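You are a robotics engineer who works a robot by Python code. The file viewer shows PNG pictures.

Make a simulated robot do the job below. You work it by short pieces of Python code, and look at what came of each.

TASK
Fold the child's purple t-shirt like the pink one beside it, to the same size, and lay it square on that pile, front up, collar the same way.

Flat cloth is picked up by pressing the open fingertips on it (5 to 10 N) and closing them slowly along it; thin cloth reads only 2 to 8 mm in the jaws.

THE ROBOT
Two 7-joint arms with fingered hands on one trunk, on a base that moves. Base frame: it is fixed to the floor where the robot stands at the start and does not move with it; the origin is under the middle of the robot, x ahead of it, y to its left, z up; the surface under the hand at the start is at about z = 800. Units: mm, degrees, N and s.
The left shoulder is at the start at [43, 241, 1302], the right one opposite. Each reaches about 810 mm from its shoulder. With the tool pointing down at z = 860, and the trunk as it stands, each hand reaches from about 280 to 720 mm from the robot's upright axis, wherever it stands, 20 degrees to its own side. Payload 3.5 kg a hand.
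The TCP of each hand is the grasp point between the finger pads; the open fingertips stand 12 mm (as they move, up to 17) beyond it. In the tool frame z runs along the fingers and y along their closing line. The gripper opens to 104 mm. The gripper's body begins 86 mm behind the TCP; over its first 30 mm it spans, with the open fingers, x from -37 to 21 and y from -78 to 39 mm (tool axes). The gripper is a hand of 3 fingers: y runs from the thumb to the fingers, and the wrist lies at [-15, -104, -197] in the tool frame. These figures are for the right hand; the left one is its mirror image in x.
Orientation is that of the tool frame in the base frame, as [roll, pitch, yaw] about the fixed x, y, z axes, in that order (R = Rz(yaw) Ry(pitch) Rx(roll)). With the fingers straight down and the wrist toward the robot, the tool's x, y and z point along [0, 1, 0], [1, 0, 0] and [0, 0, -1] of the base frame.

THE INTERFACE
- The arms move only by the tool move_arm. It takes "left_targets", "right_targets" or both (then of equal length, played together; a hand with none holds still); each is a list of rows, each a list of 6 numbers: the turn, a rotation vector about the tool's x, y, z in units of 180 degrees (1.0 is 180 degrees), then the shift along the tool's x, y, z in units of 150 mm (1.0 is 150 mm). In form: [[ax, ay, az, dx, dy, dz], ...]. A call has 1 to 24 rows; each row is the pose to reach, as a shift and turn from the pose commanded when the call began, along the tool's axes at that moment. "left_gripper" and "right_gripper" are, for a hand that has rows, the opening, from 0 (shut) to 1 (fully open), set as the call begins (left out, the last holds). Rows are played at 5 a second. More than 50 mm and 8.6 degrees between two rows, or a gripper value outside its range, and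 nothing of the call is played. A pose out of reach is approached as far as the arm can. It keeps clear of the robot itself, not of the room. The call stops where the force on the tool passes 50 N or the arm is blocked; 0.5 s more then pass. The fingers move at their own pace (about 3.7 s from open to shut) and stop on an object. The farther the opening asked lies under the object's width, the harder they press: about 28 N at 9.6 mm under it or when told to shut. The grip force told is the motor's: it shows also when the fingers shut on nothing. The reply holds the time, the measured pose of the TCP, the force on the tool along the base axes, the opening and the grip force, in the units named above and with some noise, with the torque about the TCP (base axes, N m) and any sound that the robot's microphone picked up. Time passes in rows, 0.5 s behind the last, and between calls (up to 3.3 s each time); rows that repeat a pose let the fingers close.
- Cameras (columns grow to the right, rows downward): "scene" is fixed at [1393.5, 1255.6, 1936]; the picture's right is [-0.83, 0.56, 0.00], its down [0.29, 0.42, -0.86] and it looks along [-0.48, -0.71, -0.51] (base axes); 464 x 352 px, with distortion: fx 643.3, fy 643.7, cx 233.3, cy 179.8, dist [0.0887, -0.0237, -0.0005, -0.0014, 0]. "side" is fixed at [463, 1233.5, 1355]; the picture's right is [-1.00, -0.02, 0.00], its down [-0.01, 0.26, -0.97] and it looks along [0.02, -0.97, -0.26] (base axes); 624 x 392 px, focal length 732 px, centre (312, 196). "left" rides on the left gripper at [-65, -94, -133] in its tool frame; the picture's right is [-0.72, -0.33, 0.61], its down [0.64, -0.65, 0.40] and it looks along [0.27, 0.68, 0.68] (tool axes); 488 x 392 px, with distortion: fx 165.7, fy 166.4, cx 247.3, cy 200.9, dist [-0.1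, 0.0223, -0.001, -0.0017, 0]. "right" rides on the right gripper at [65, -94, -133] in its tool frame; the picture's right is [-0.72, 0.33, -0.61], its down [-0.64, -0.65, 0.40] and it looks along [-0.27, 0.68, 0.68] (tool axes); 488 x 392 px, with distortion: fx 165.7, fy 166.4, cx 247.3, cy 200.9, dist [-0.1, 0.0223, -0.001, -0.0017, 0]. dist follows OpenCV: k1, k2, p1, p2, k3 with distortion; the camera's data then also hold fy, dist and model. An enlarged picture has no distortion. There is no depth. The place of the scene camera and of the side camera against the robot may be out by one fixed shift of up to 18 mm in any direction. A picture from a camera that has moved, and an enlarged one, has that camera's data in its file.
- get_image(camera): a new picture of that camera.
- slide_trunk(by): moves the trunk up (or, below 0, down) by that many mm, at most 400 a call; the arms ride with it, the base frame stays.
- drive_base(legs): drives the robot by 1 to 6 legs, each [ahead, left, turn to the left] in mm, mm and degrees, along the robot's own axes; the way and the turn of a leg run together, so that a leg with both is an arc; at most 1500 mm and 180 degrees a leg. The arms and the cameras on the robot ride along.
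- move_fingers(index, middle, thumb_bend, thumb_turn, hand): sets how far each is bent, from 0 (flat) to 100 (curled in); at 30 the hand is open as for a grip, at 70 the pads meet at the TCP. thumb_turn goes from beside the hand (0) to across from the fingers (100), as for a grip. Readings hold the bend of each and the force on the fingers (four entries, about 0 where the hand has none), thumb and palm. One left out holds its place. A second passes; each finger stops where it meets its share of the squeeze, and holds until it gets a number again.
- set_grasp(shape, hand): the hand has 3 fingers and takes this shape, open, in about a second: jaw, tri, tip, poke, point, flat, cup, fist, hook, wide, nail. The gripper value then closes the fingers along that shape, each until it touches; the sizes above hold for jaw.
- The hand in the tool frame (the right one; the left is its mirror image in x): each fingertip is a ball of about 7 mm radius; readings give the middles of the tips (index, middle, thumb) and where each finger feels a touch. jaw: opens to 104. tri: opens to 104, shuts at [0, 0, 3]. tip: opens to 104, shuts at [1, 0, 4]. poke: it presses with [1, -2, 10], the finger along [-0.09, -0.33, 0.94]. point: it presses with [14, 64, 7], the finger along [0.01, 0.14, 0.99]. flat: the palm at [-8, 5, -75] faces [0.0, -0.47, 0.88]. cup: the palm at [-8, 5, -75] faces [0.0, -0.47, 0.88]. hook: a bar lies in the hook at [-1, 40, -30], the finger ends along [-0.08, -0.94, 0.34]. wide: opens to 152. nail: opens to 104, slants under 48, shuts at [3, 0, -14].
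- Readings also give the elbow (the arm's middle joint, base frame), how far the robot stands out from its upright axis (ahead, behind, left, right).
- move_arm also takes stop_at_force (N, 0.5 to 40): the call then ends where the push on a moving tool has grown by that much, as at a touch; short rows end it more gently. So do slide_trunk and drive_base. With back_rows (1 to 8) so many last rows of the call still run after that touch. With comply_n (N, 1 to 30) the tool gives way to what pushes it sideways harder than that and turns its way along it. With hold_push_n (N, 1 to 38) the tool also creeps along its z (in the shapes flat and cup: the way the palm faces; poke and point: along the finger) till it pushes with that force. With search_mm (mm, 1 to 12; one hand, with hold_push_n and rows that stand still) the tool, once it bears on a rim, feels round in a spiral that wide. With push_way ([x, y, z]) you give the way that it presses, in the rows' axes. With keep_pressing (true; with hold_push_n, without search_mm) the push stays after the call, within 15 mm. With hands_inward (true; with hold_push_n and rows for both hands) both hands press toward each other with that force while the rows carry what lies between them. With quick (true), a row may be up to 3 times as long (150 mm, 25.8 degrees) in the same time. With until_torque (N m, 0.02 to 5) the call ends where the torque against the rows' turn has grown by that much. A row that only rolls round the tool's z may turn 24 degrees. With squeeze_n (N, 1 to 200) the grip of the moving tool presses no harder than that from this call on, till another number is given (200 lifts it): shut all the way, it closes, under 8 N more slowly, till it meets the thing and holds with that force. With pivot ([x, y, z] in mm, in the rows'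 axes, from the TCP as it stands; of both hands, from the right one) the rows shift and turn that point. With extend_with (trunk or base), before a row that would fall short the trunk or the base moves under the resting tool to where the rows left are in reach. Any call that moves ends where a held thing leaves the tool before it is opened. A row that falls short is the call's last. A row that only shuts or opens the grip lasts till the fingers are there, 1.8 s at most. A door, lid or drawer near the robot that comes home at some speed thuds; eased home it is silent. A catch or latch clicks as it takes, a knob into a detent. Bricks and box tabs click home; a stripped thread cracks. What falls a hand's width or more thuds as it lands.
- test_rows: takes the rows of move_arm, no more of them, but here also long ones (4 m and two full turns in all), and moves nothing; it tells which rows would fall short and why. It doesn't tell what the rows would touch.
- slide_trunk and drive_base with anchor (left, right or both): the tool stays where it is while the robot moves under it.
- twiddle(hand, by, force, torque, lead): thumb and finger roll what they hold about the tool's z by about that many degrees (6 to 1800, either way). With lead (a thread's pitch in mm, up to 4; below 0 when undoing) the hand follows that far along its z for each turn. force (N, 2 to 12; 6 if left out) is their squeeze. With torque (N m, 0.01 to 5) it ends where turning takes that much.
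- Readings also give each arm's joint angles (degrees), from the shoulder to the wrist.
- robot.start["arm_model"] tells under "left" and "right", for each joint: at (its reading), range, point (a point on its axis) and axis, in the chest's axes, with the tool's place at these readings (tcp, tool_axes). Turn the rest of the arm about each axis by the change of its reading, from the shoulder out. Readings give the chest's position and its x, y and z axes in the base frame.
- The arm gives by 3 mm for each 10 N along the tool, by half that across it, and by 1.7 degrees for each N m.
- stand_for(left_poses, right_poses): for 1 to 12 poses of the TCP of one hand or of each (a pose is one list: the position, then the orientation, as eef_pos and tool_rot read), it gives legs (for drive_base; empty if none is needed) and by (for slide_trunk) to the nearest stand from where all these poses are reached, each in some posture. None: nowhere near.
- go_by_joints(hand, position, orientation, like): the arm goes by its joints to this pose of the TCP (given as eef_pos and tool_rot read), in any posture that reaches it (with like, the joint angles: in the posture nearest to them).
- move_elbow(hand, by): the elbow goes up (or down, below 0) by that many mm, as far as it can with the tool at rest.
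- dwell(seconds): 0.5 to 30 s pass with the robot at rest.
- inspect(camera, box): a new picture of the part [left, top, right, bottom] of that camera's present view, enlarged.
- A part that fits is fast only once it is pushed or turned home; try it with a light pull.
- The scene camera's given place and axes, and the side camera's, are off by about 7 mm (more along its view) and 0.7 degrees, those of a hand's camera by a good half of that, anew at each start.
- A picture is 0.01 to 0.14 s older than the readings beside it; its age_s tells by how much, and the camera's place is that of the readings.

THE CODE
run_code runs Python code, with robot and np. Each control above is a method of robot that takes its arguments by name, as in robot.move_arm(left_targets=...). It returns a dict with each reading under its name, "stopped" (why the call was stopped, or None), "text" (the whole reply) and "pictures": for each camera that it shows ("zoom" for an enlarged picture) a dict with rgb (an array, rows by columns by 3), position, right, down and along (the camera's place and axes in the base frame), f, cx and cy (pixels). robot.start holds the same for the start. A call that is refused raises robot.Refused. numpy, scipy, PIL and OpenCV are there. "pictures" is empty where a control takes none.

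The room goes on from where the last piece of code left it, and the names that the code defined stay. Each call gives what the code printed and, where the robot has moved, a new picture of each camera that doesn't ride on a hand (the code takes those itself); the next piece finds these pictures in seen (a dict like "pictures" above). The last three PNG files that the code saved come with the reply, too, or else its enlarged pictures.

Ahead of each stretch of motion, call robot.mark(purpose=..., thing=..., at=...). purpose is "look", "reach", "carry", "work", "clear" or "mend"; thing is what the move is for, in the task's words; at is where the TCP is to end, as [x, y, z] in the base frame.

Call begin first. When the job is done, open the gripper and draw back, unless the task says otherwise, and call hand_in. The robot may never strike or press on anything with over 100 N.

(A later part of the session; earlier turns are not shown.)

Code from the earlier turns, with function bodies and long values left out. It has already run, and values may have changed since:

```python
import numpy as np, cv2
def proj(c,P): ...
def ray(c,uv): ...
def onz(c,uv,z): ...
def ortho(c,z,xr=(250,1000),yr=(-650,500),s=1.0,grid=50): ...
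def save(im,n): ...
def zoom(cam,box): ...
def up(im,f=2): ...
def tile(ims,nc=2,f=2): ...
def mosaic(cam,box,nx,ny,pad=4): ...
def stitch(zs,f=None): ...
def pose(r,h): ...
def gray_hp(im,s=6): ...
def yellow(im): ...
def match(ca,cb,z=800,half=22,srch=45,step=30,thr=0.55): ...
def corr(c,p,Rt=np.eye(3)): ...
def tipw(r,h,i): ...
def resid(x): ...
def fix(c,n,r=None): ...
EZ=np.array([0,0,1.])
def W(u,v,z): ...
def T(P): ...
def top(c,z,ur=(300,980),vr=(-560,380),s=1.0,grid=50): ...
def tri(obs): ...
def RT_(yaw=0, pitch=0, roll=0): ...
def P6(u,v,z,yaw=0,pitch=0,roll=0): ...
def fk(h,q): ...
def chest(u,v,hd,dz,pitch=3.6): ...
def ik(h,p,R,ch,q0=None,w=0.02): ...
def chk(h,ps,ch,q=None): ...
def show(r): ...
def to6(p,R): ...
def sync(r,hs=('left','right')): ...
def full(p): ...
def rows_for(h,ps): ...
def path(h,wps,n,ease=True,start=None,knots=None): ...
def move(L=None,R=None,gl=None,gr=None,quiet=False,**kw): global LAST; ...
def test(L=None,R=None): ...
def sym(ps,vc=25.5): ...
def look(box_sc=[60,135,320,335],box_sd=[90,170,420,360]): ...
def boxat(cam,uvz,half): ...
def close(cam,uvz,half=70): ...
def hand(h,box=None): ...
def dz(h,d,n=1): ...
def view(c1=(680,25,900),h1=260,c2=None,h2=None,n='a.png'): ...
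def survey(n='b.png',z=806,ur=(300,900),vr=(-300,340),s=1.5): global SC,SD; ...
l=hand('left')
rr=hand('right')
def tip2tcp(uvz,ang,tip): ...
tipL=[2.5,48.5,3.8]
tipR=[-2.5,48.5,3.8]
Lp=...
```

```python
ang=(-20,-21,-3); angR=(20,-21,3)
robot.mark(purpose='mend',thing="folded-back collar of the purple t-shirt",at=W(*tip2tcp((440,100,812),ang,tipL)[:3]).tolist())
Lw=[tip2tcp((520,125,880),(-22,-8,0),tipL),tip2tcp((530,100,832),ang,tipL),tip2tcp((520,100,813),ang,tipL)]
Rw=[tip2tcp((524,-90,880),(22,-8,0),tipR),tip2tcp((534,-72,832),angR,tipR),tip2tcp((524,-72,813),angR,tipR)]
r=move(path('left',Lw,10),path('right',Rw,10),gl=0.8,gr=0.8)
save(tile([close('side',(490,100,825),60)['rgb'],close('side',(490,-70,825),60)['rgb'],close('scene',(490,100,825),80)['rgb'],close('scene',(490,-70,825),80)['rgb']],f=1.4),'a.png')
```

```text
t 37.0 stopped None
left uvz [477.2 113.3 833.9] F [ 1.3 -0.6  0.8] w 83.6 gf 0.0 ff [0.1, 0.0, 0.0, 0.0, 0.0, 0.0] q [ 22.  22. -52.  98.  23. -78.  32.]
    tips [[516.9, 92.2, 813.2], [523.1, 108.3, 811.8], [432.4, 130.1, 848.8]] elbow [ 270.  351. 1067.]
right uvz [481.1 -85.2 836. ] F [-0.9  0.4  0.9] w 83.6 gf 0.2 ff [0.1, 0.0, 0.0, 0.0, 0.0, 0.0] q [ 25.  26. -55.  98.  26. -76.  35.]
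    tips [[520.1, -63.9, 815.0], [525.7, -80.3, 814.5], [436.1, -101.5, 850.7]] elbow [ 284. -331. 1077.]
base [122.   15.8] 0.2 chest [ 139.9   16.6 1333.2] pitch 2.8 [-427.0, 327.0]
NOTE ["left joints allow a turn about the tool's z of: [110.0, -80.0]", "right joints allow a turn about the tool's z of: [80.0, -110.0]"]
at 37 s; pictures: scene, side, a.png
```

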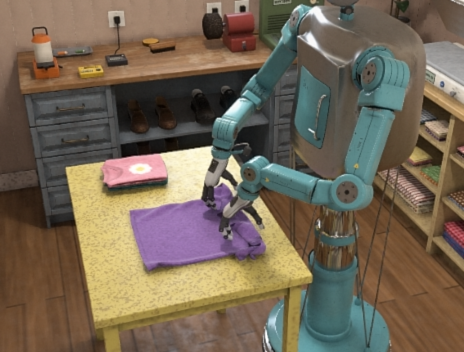

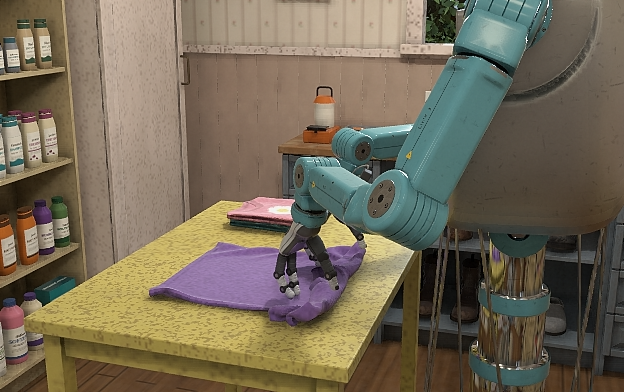

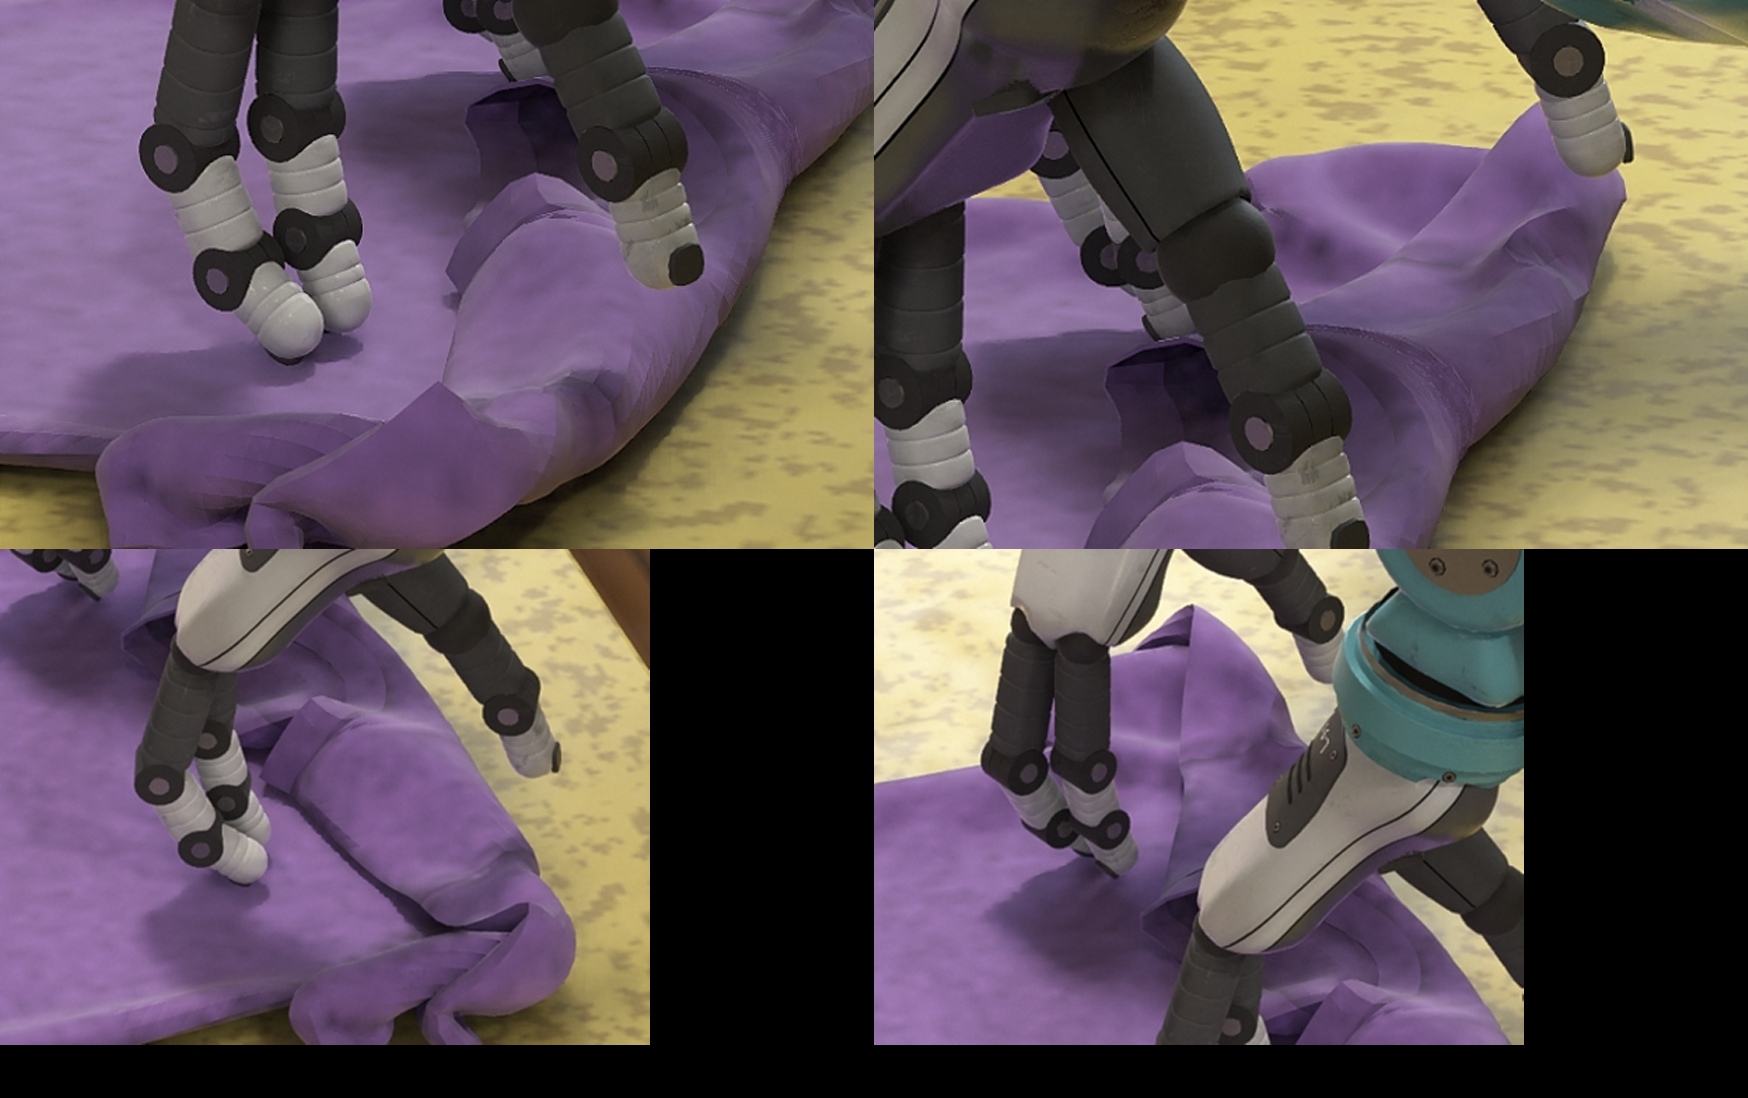

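```python
Lw=[tip2tcp((505,100,812.3),ang,tipL),tip2tcp((445,101,812.5),ang,tipL)]
Rw=[tip2tcp((509,-72,810.5),angR,tipR),tip2tcp((447,-72,811),angR,tipR)]
r=move(path('left',Lw,7),path('right',Rw,7))
save(tile([close('side',(450,100,825),70)['rgb'],close('side',(450,-70,825),70)['rgb'],close('scene',(450,100,825),100)['rgb'],close('scene',(450,-70,825),100)['rgb']],f=1.4),'a.png')
```

```text
t 38.8 stopped None
left uvz [402.1 113.7 834. ] F [ 1.2  0.  -0.3] w 83.6 gf 0.0 ff [0.0, 0.1, 0.1, 0.1, 0.0, 0.0] q [ 13.  28. -55. 112.  16. -80.  39.]
    tips [[441.8, 92.6, 813.3], [448.1, 108.7, 812.0], [357.3, 130.5, 848.8]] elbow [ 224.  376. 1061.]
right uvz [403.5 -85.9 834.6] F [-0.4  0.1 -0.2] w 83.6 gf 0.0 ff [0.0, 0.0, 0.1, 0.1, 0.0, 0.0] q [ 15.  30. -57. 112.  18. -78.  42.]
    tips [[442.7, -64.6, 813.7], [448.2, -81.0, 813.2], [358.5, -102.2, 849.1]] elbow [ 235. -355. 1069.]
base [122.   15.8] 0.2 chest [ 139.7   16.7 1332.6] pitch 2.8 [-427.0, 327.0]
NOTE ["left joints allow a turn about the tool's z of: [200.0, -70.0]", "right joints allow a turn about the tool's z of: [60.0, -200.0]"]
at 39 s; pictures: scene, side, a.png
```

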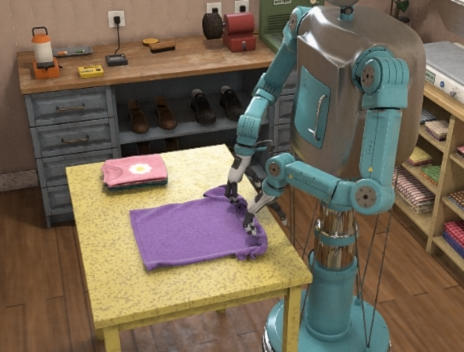

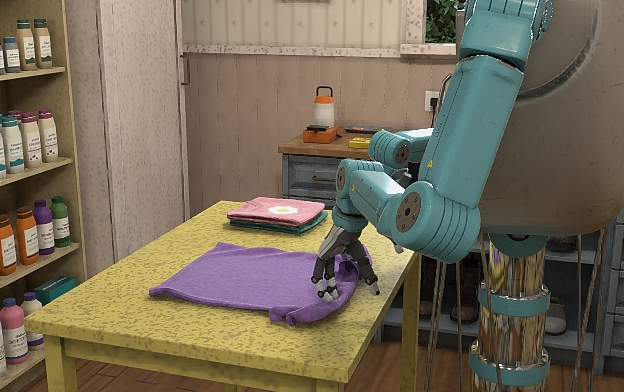

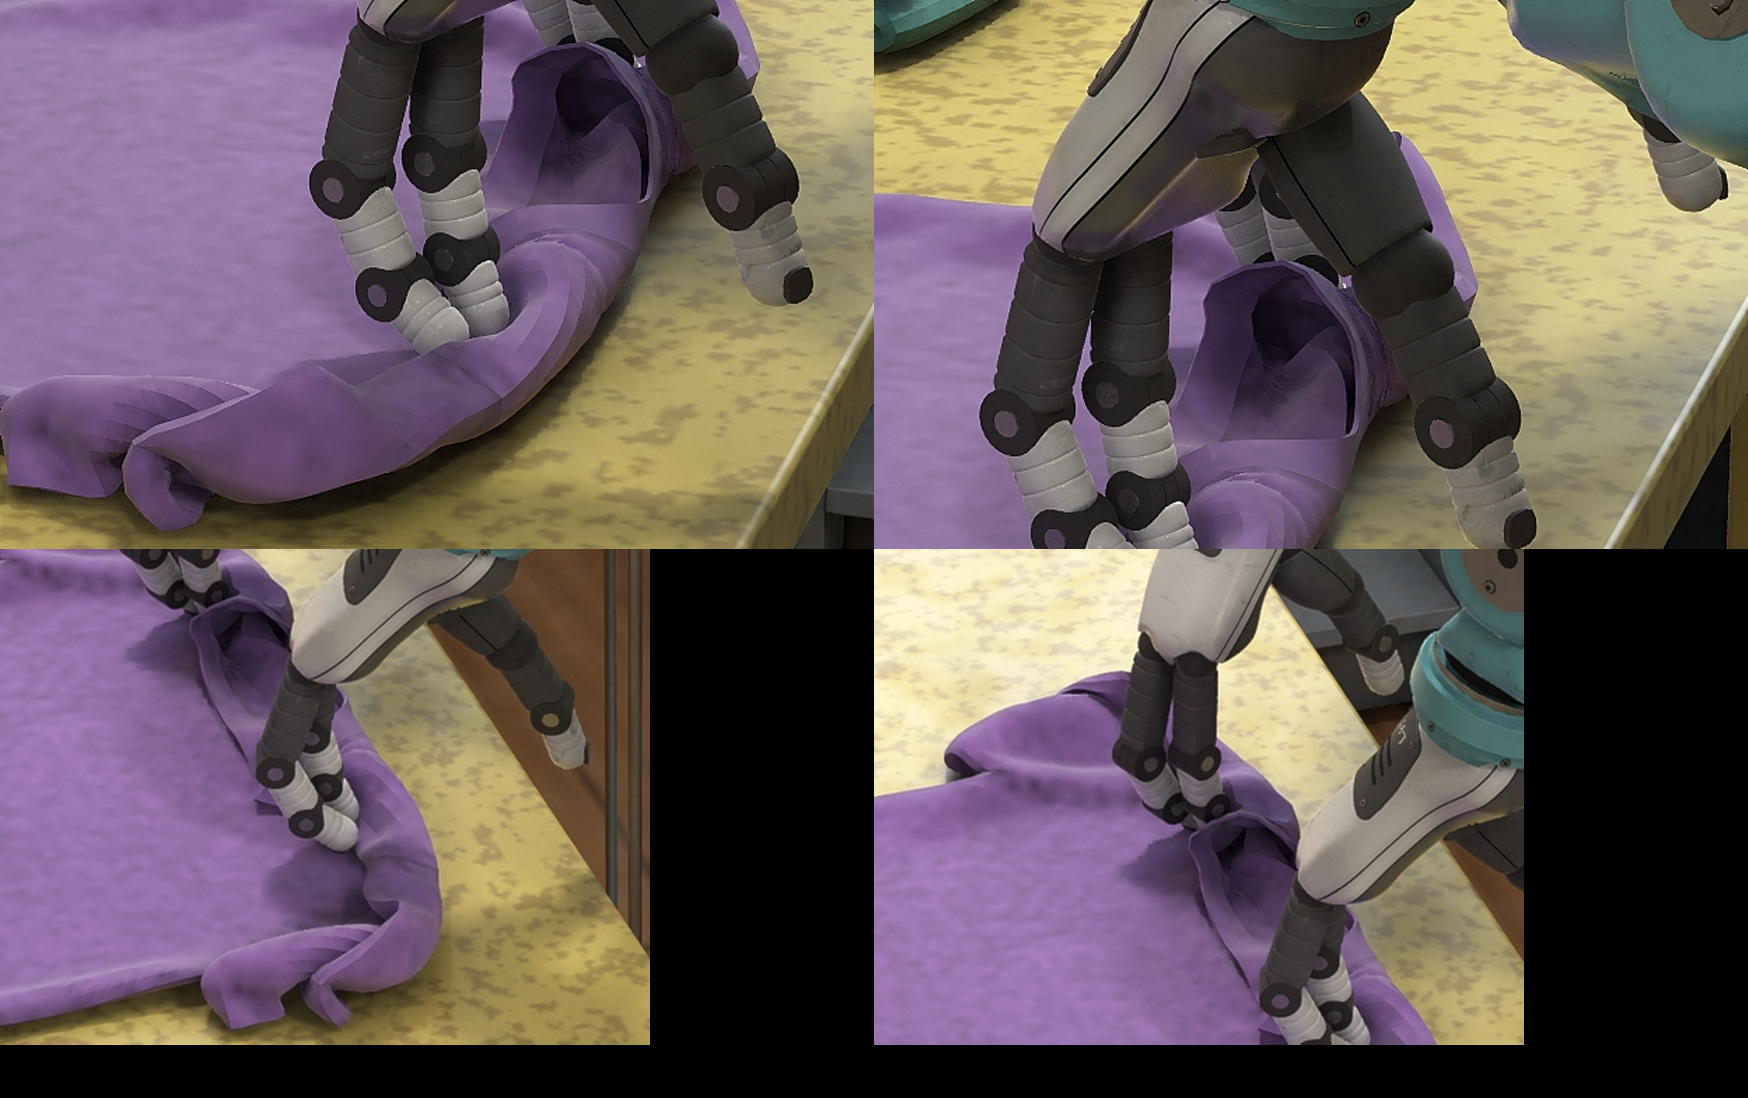

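```python
robot.mark(purpose='mend',thing="folded-back collar of the purple t-shirt",at=W(*tip2tcp((385,101,813),ang,tipL)[:3]).tolist())
Lw=[tip2tcp((385,101,813),ang,tipL)]
Rw=[tip2tcp((385,-70,810.5),angR,tipR)]
r=move(path('left',Lw,6),path('right',Rw,6))
save(tile([close('side',(420,100,825),70)['rgb'],close('side',(420,-70,825),70)['rgb'],close('scene',(420,100,825),100)['rgb'],close('scene',(420,-70,825),100)['rgb']],f=1.4),'a.png')
```

```text
t 40.5 stopped None
left uvz [342.2 114.3 833.8] F [ 1.7 -0.1  0.5] w 83.8 gf 0.1 ff [0.1, 0.0, 0.1, 0.0, 0.0, 0.0] q [  6.  31. -58. 120.   9. -80.  44.]
    tips [[382.1, 93.3, 813.2], [388.3, 109.4, 811.8], [297.4, 131.0, 848.5]] elbow [ 186.  391. 1062.]
right uvz [341.9 -83.8 834.4] F [ 0.1  0.3 -0.2] w 83.6 gf 0.1 ff [0.1, 0.0, 0.0, 0.0, 0.0, 0.1] q [  8.  33. -61. 120.  11. -79.  48.]
    tips [[381.0, -62.5, 813.5], [386.5, -78.9, 812.9], [296.9, -100.1, 849.0]] elbow [ 201. -368. 1069.]
base [122.   15.8] 0.2 chest [ 139.7   16.7 1333.7] pitch 2.8 [-427.0, 327.0]
NOTE ["left joints allow a turn about the tool's z of: [230.0, -60.0]", "right joints allow a turn about the tool's z of: [60.0, -230.0]"]
at 41 s; pictures: scene, side, a.png
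```

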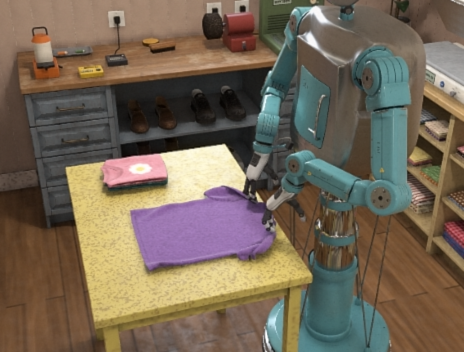

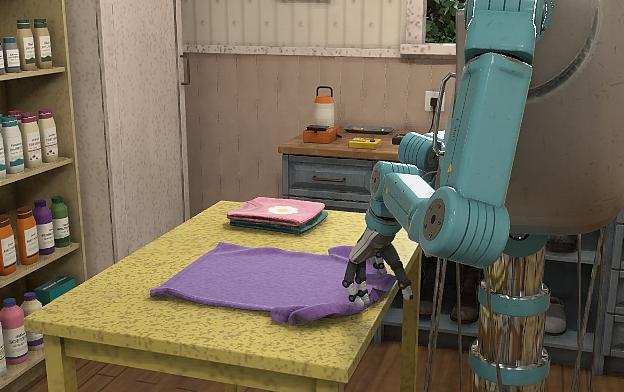

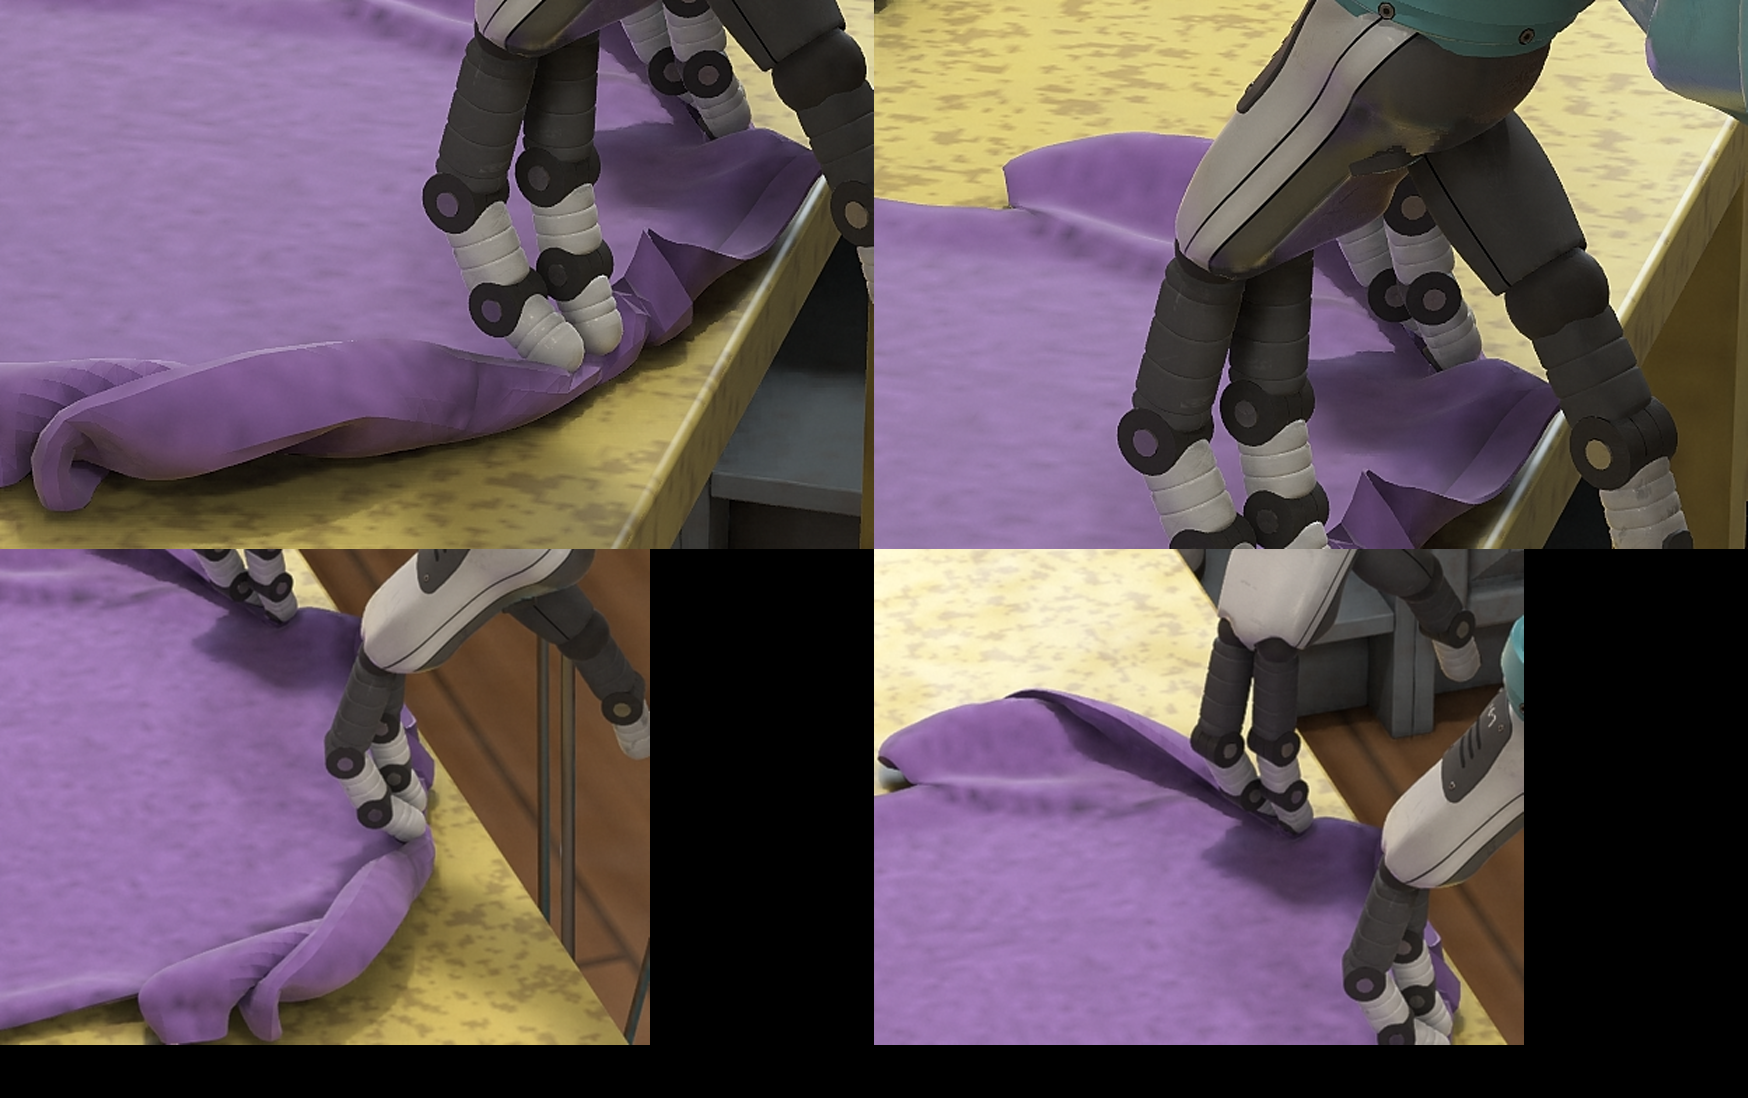

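```python
robot.mark(purpose='mend',thing="folded-back collar of the purple t-shirt",at=W(*tip2tcp((420,190,900),(-25,-12,0),tipL)[:3]).tolist())
Lw=[tip2tcp((364,104,813.5),ang,tipL),tip2tcp((360,112,840),ang,tipL),tip2tcp((385,150,885),(-22,-16,0),tipL),tip2tcp((420,190,900),(-25,-12,0),tipL)]
Rw=[tip2tcp((364,-72,811.5),angR,tipR),tip2tcp((360,-80,840),angR,tipR),tip2tcp((385,-110,885),(22,-16,0),tipR),tip2tcp((420,-145,900),(25,-12,0),tipR)]
kn=[0,.22,.42,.75,1]
r=move(path('left',Lw,12,knots=kn),path('right',Rw,12,knots=kn))
survey()
save(tile([close('side',(450,170,815),70)['rgb'],close('side',(450,-120,815),70)['rgb'],close('scene',(450,140,815),100)['rgb'],close('scene',(450,-110,815),100)['rgb']],f=1.4),'a.png')
```

```text
t 43.5 stopped None
left uvz [375.9 207.8 913.6] F [-0.1 -0.1  1.3] w 83.8 gf 0.0 ff [0.0, 0.1, 0.0, 0.0, 0.0, 0.0] q [  5.  54. -48. 138.  19. -73.  40.]
    tips [[416.1, 182.4, 899.9], [424.1, 197.8, 899.4], [331.2, 229.3, 920.8]] elbow [ 185.  490. 1139.]
right uvz [ 376.5 -163.3  916.3] F [-0.3  0.4  0.2] w 83.6 gf 0.0 ff [0.1, 0.0, 0.0, 0.0, 0.0, 0.0] q [  8.  54. -52. 138.  18. -75.  43.]
    tips [[416.0, -137.6, 902.3], [423.3, -153.4, 902.7], [331.6, -184.4, 923.1]] elbow [ 200. -453. 1137.]
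base [122.   15.8] 0.2 chest [ 140.    16.8 1332.8] pitch 2.8 [-427.0, 327.0]
NOTE ["left joints allow a turn about the tool's z of: [250.0, -80.0]", "right joints allow a turn about the tool's z of: [80.0, -250.0]"]
at 43 s; pictures: scene, side, b.png, a.png
```

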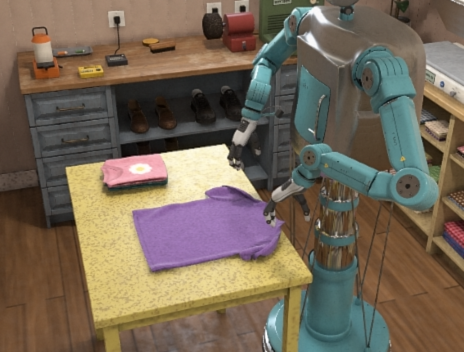

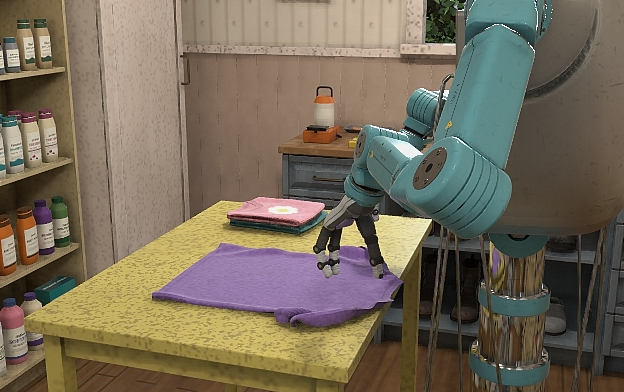

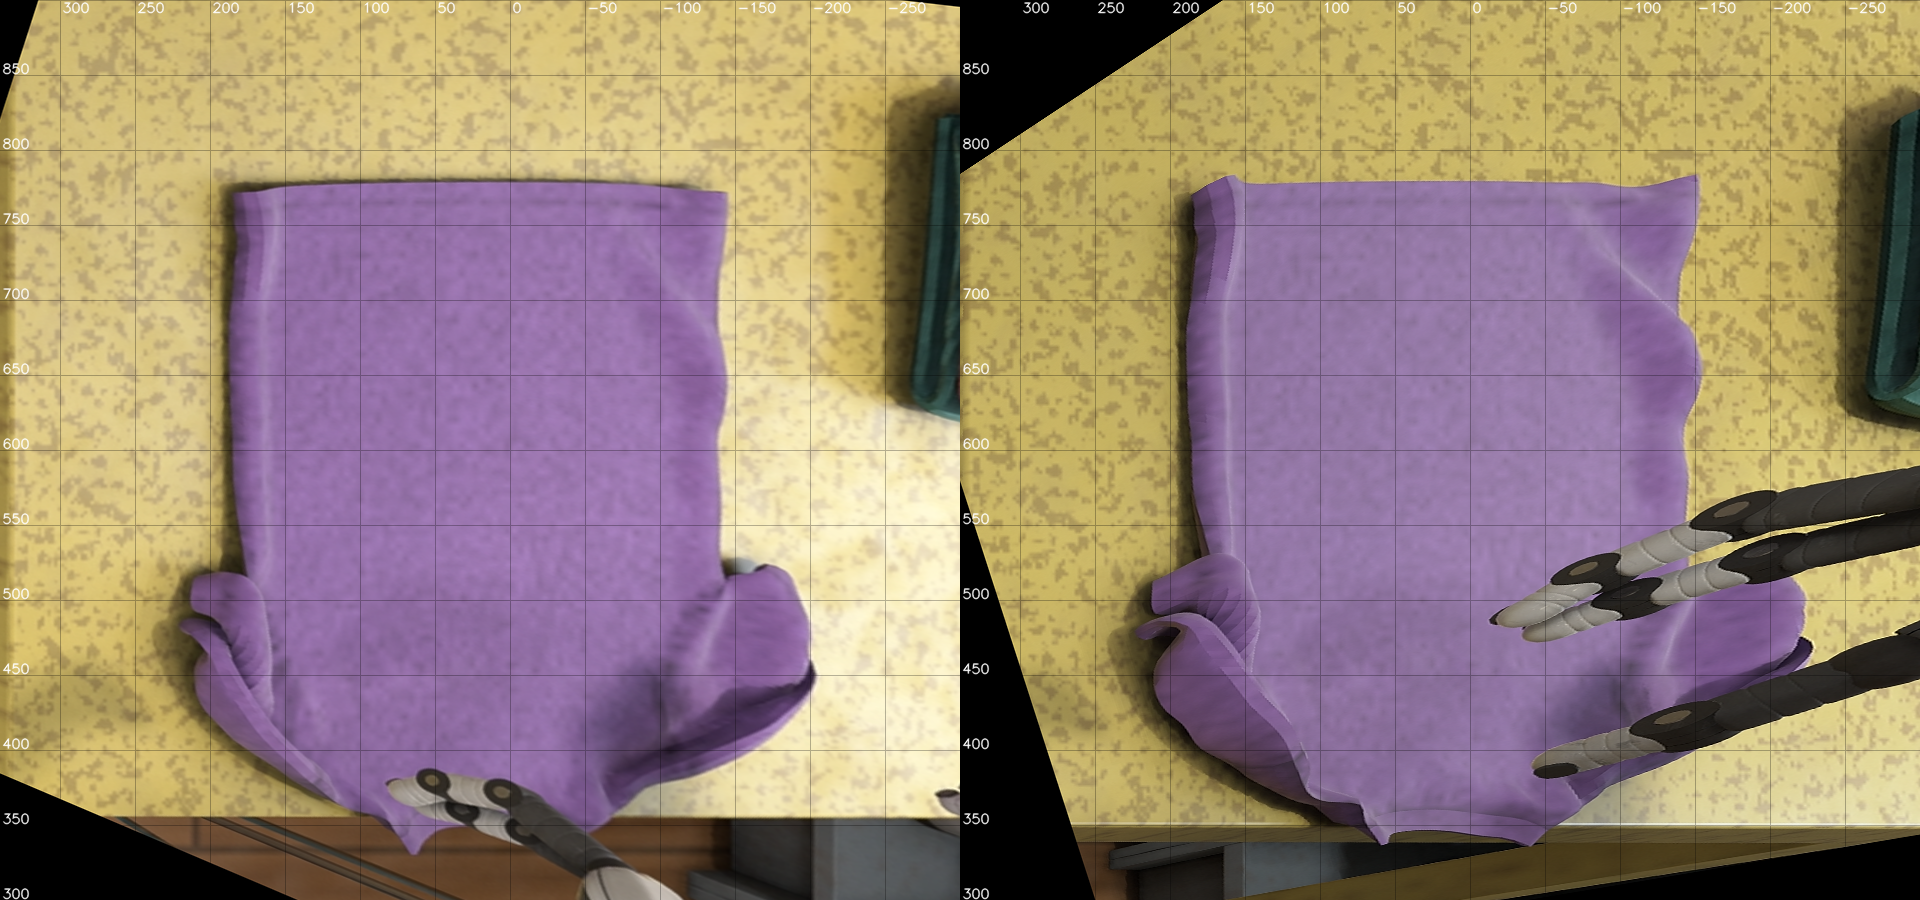

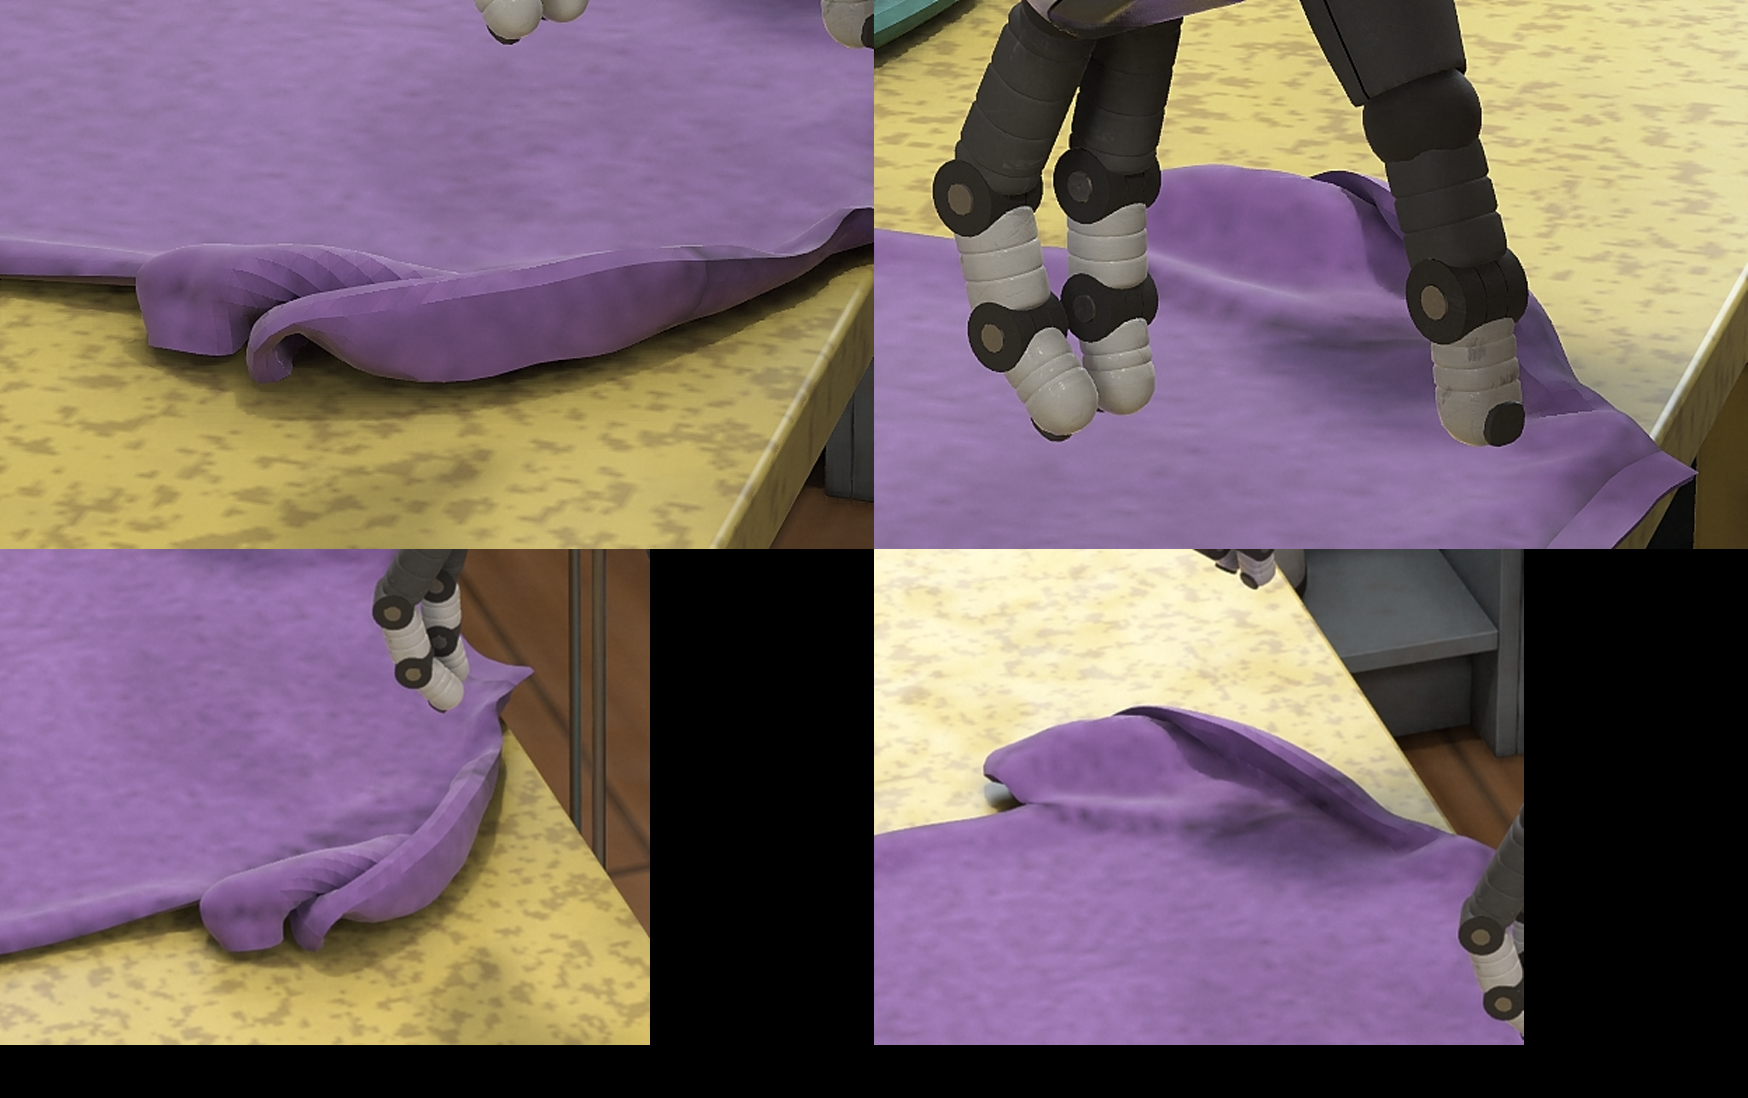

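```python
def virt(c,target,half,upv=None,size=600):
    P=W(*target); al=P-c['position']; d=np.linalg.norm(al); al/=d
    ri=np.cross(al,EZ); ri/=np.linalg.norm(ri); dn=np.cross(al,ri)
    v=dict(position=c['position'],right=ri,down=dn,along=al,f=size/2*d/half,cx=size/2,cy=size/2)
    X,Y=np.meshgrid(np.arange(size),np.arange(size))
    Q=c['position']+100*(al+((X-size/2)/v['f'])[...,None]*ri+((Y-size/2)/v['f'])[...,None]*dn)
    uv=proj(c,Q).astype(np.float32); v['rgb']=cv2.remap(c['rgb'],uv[...,0],uv[...,1],cv2.INTER_CUBIC); return v
def hz(h,target,half,size=600):
    c=hand(h); P=W(*target); uv=proj(c,P); s=1.35*half*c['f']/np.linalg.norm(P-c['position'])
    box=[int(np.clip(uv[0]-s*1.25,0,470)),int(np.clip(uv[1]-s,0,375)),int(np.clip(uv[0]+s*1.25,15,488)),int(np.clip(uv[1]+s,15,392))]
    return virt(hand(h,box),target,half,size=size)
def fz(cam,target,half,size=600): return virt(close(cam,target,half*1.15),target,half,size=size)
tL=(460,180,815); tR=(455,-155,815)
VL=[hz('left',tL,85),fz('scene',tL,85),fz('side',tL,85)]
VR=[hz('right',tR,85),fz('scene',tR,85),hz('left',tR,85)]
save(tile([v['rgb'] for v in VL+VR],nc=3,f=1),'a.png')
```

```text
at 43 s; pictures: a.png
```

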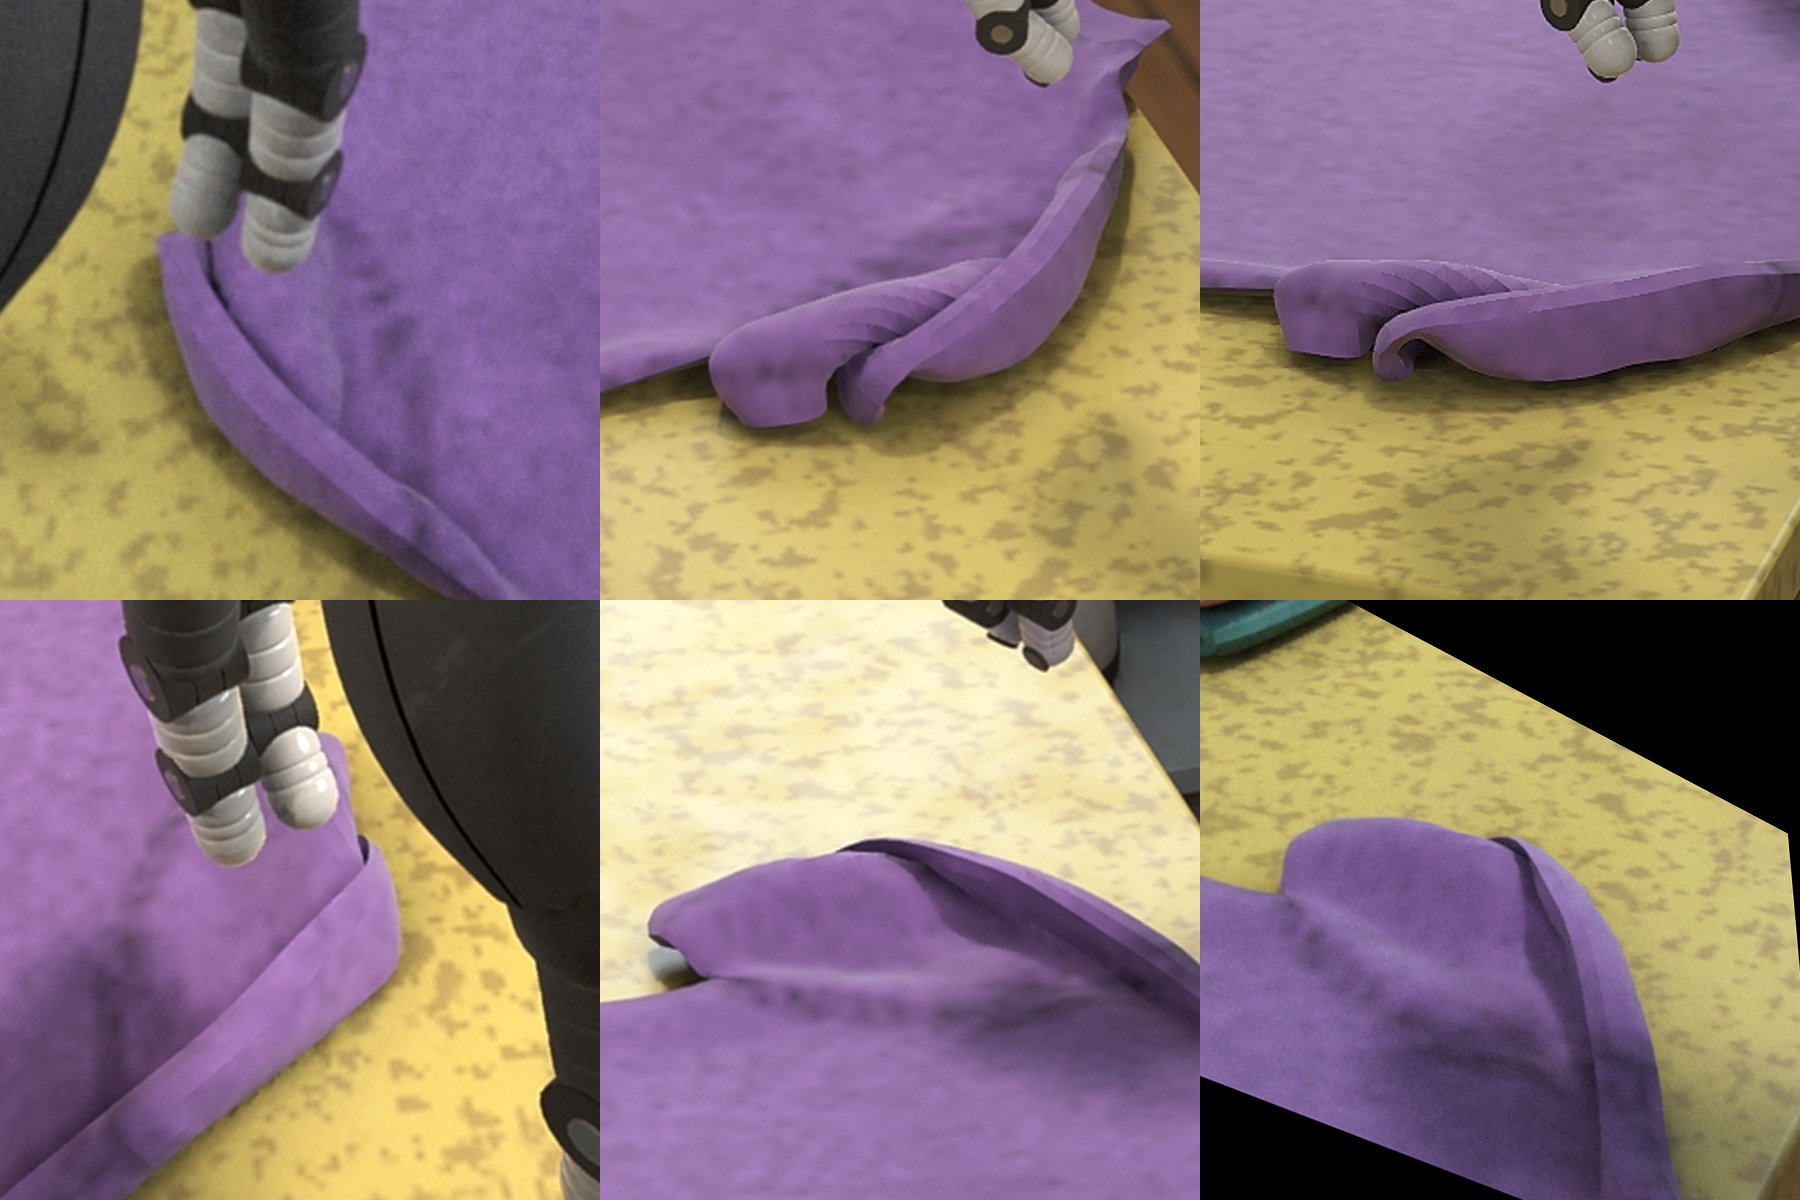

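```python
def curve_tri(ca,pa,cb,pb,zr=(800,860)):
    pb=np.array(pb,float); dense=np.concatenate([np.linspace(pb[i],pb[i+1],60) for i in range(len(pb)-1)]); out=[]
    for p in pa:
        zs=np.arange(zr[0],zr[1],0.25); P=np.array([onz(ca,p,z)[0] for z in zs]); uv=proj(cb,P)
        d=np.linalg.norm(uv[:,None]-dense[None],axis=2).min(1); k=d.argmin(); out.append(np.r_[T(P[k]),d[k]])
    return np.array(out)
print(curve_tri(VL[0],[(200,265),(215,298),(260,360),(300,398),(340,425),(410,487)],VL[1],[(245,375),(275,347),(350,300),(420,240),(455,197),(475,163),(515,140)]))
print(curve_tri(VL[0],[(163,280),(180,350),(215,430),(280,490),(360,540)],VL[1],[(310,375),(360,380),(420,365),(470,300),(510,220),(530,160)]))
print('tip',tri([(VL[1],(272,424)),(VL[2],(195,380))]),'seam',tri([(VL[0],(430,510)),(VL[1],(500,160))]))
print(curve_tri(VR[0],[(365,265),(320,308),(260,370),(200,430),(120,500)],VR[2],[(300,238),(325,262),(350,320),(375,380),(392,450),(400,600)]))
print(curve_tri(VR[0],[(390,290),(398,370),(320,450),(230,515)],VR[2],[(330,248),(380,285),(420,350),(450,450),(475,600)]))
```

```text
[[460.1  207.21 830.25   0.04]
 [447.53 201.98 832.75   0.26]
 [428.47 189.1  833.25   0.41]
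 [419.52 178.73 830.25   0.35]
 [418.56 168.38 818.5    0.07]
 [404.56 150.24 812.5    0.31]]
[[464.69 219.26 816.5    0.27]
 [446.   213.29 809.     0.42]
 [415.71 200.4  819.25   0.07]
 [395.68 182.75 827.75   6.15]
 [392.5  162.69 806.25   0.07]]
tip (array([480.52, 213.35, 801.14]), [0.8, 0.8]) seam (array([389.47, 148.87, 827.36]), [2.7, 2.7])
[[ 461.15 -174.51  819.75    0.29]
 [ 447.01 -159.42  822.      0.31]
 [ 431.15 -140.91  819.75    0.21]
 [ 416.91 -123.46  817.25    0.45]
 [ 402.3  -101.45  812.75    0.75]]
[[ 454.52 -180.79  815.5     0.4 ]
 [ 436.07 -180.64  801.75    0.57]
 [ 414.77 -154.92  800.75    0.29]
 [ 398.47 -128.61  803.      0.41]]
at 43 s; pictures: none, as the robot has not moved
```

```python
robot.mark(purpose='reach',thing="left sleeve of the purple t-shirt",at=W(438,194,822).tolist())
test([(438,194,850,-55,0,0),(438,194,820,-55,0,0),(435,170,900,-70,0,10),(430,105,935,-95,0,25),(430,40,900,-120,0,15),(430,5,830,-140,0,0)])
r=move(path('left',[(420,200,885,-42,-5,0),(438,194,852,-55,0,0)],7),gl=0.36)
tL=(445,190,822)
VL=[hz('left',tL,65),fz('scene',tL,65),fz('side',tL,65)]
save(tile([v['rgb'] for v in VL],nc=3,f=1),'a.png')
```

```text
every row is in reach
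left fingertips at the last pose, as now bent (base frame): [[367.0, -130.0, 826.0], [372.0, -146.0, 827.0], [459.0, -97.0, 828.0]]
t 45.2 stopped None
left uvz [437.4 193.9 851.7] F [0.3 0.6 0.6] w 37.2 gf 0.1 ff [0.0, 0.0, 0.0, 0.0, 0.0, 0.0] q [ 18.  54. -59. 114.  41. -37.  -1.]
    tips [[447.6, 169.4, 847.8], [461.6, 179.1, 848.0], [421.8, 215.9, 848.5]] elbow [ 221.  489. 1147.]
right uvz [ 376.4 -163.1  916.3] F [-0.5  0.4  0.2] w 83.6 gf 0.1 ff [0.0, 0.1, 0.0, 0.0, 0.0, 0.1] q [  8.  54. -52. 138.  18. -75.  43.]
    tips [[416.0, -137.5, 902.3], [423.2, -153.2, 902.7], [331.6, -184.2, 923.1]] elbow [ 200. -453. 1137.]
base [122.   15.8] 0.2 chest [ 140.1   16.9 1332.8] pitch 2.8 [-427.0, 327.0]
NOTE ["left joints allow a turn about the tool's z of: [230.0, -120.0]"]
at 45 s; pictures: scene, side, a.png
```

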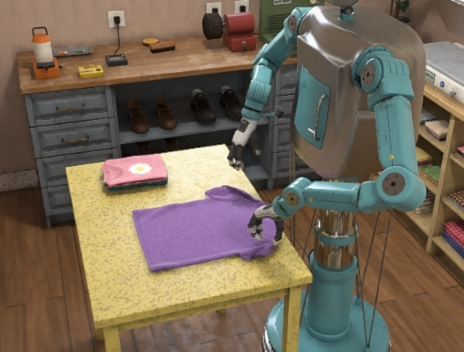

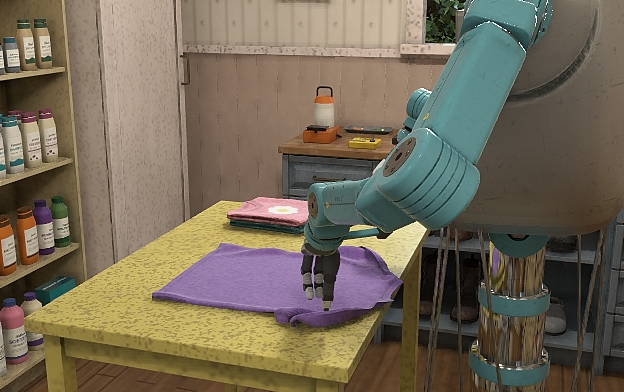

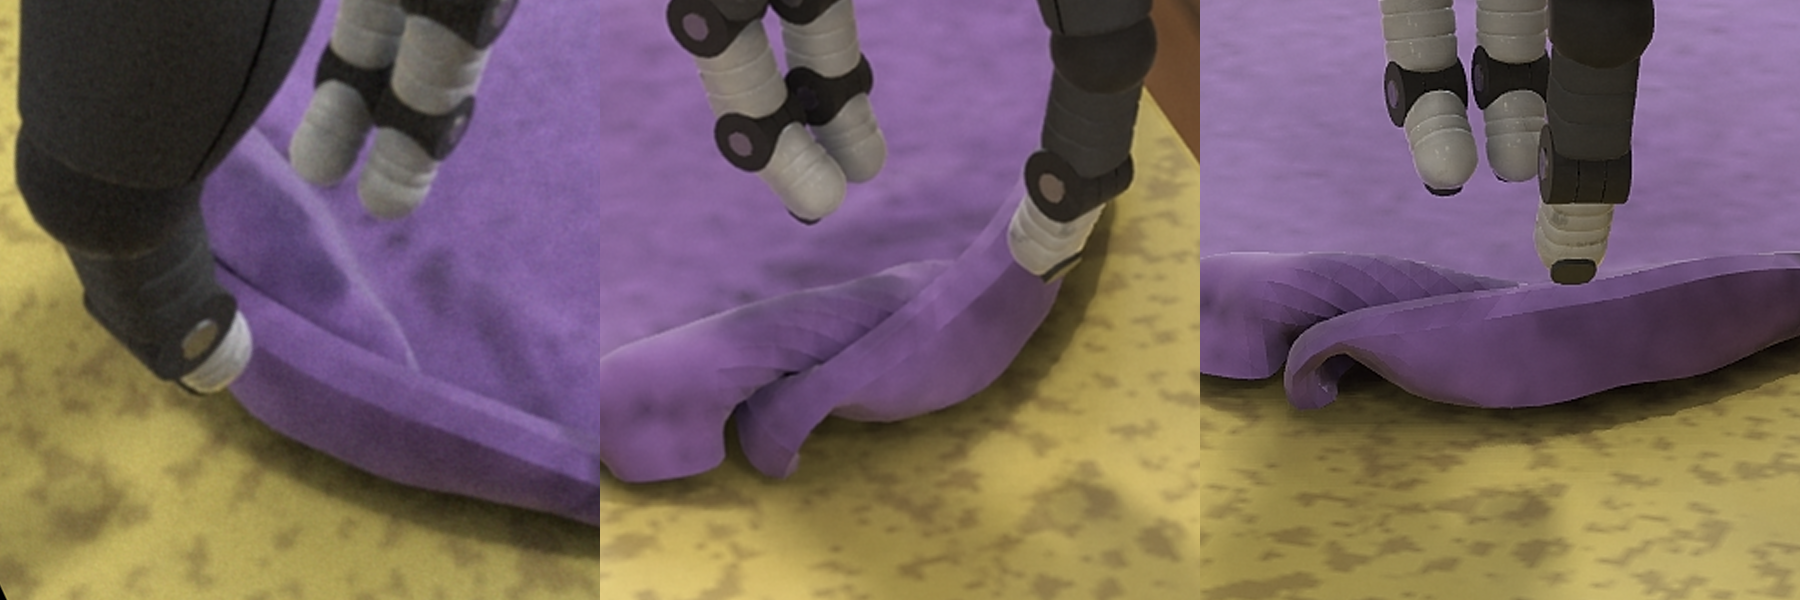

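```python
print(curve_tri(VL[0],[(215,262),(280,305),(340,340),(415,372),(500,403)],VL[2],[(100,335),(130,320),(200,303),(270,291),(330,283),(450,265),(560,255)]))
print(curve_tri(VL[0],[(215,262),(280,305),(340,340),(415,372),(500,403)],VL[1],[(145,400),(180,375),(250,345),(310,298),(355,262),(400,220),(430,180)]))
print(curve_tri(VL[0],[(255,130),(310,215),(370,300),(412,362)],VL[2],[(0,255),(120,253),(220,262),(325,284)]))
print(curve_tri(VL[0],[(240,410),(300,450),(380,480),(480,500)],VL[1],[(230,418),(280,422),(340,408),(400,365),(440,320),(470,270)]))
```

```text
[[457.11 205.22 827.25   0.33]
 [440.24 196.07 828.75   0.31]
 [427.52 187.7  829.25   0.52]
 [416.08 176.29 828.25   0.43]
 [405.61 162.48 825.25   0.47]]
[[453.79 205.89 831.25   0.48]
 [437.14 197.04 833.     0.17]
 [420.73 190.69 839.75   0.08]
 [412.81 178.34 834.     0.09]
 [404.87 163.14 826.75   4.67]]
[[498.54 182.99 823.25   0.72]
 [466.08 180.09 824.     0.29]
 [442.54 174.4  818.25   8.62]
 [430.4  168.5  807.75  81.03]]
[[423.86 210.24 820.5    0.05]
 [414.43 200.83 814.5   10.83]
 [408.42 184.95 802.     9.2 ]
 [396.9  167.27 802.75   4.56]]
at 45 s; pictures: none, as the robot has not moved
```

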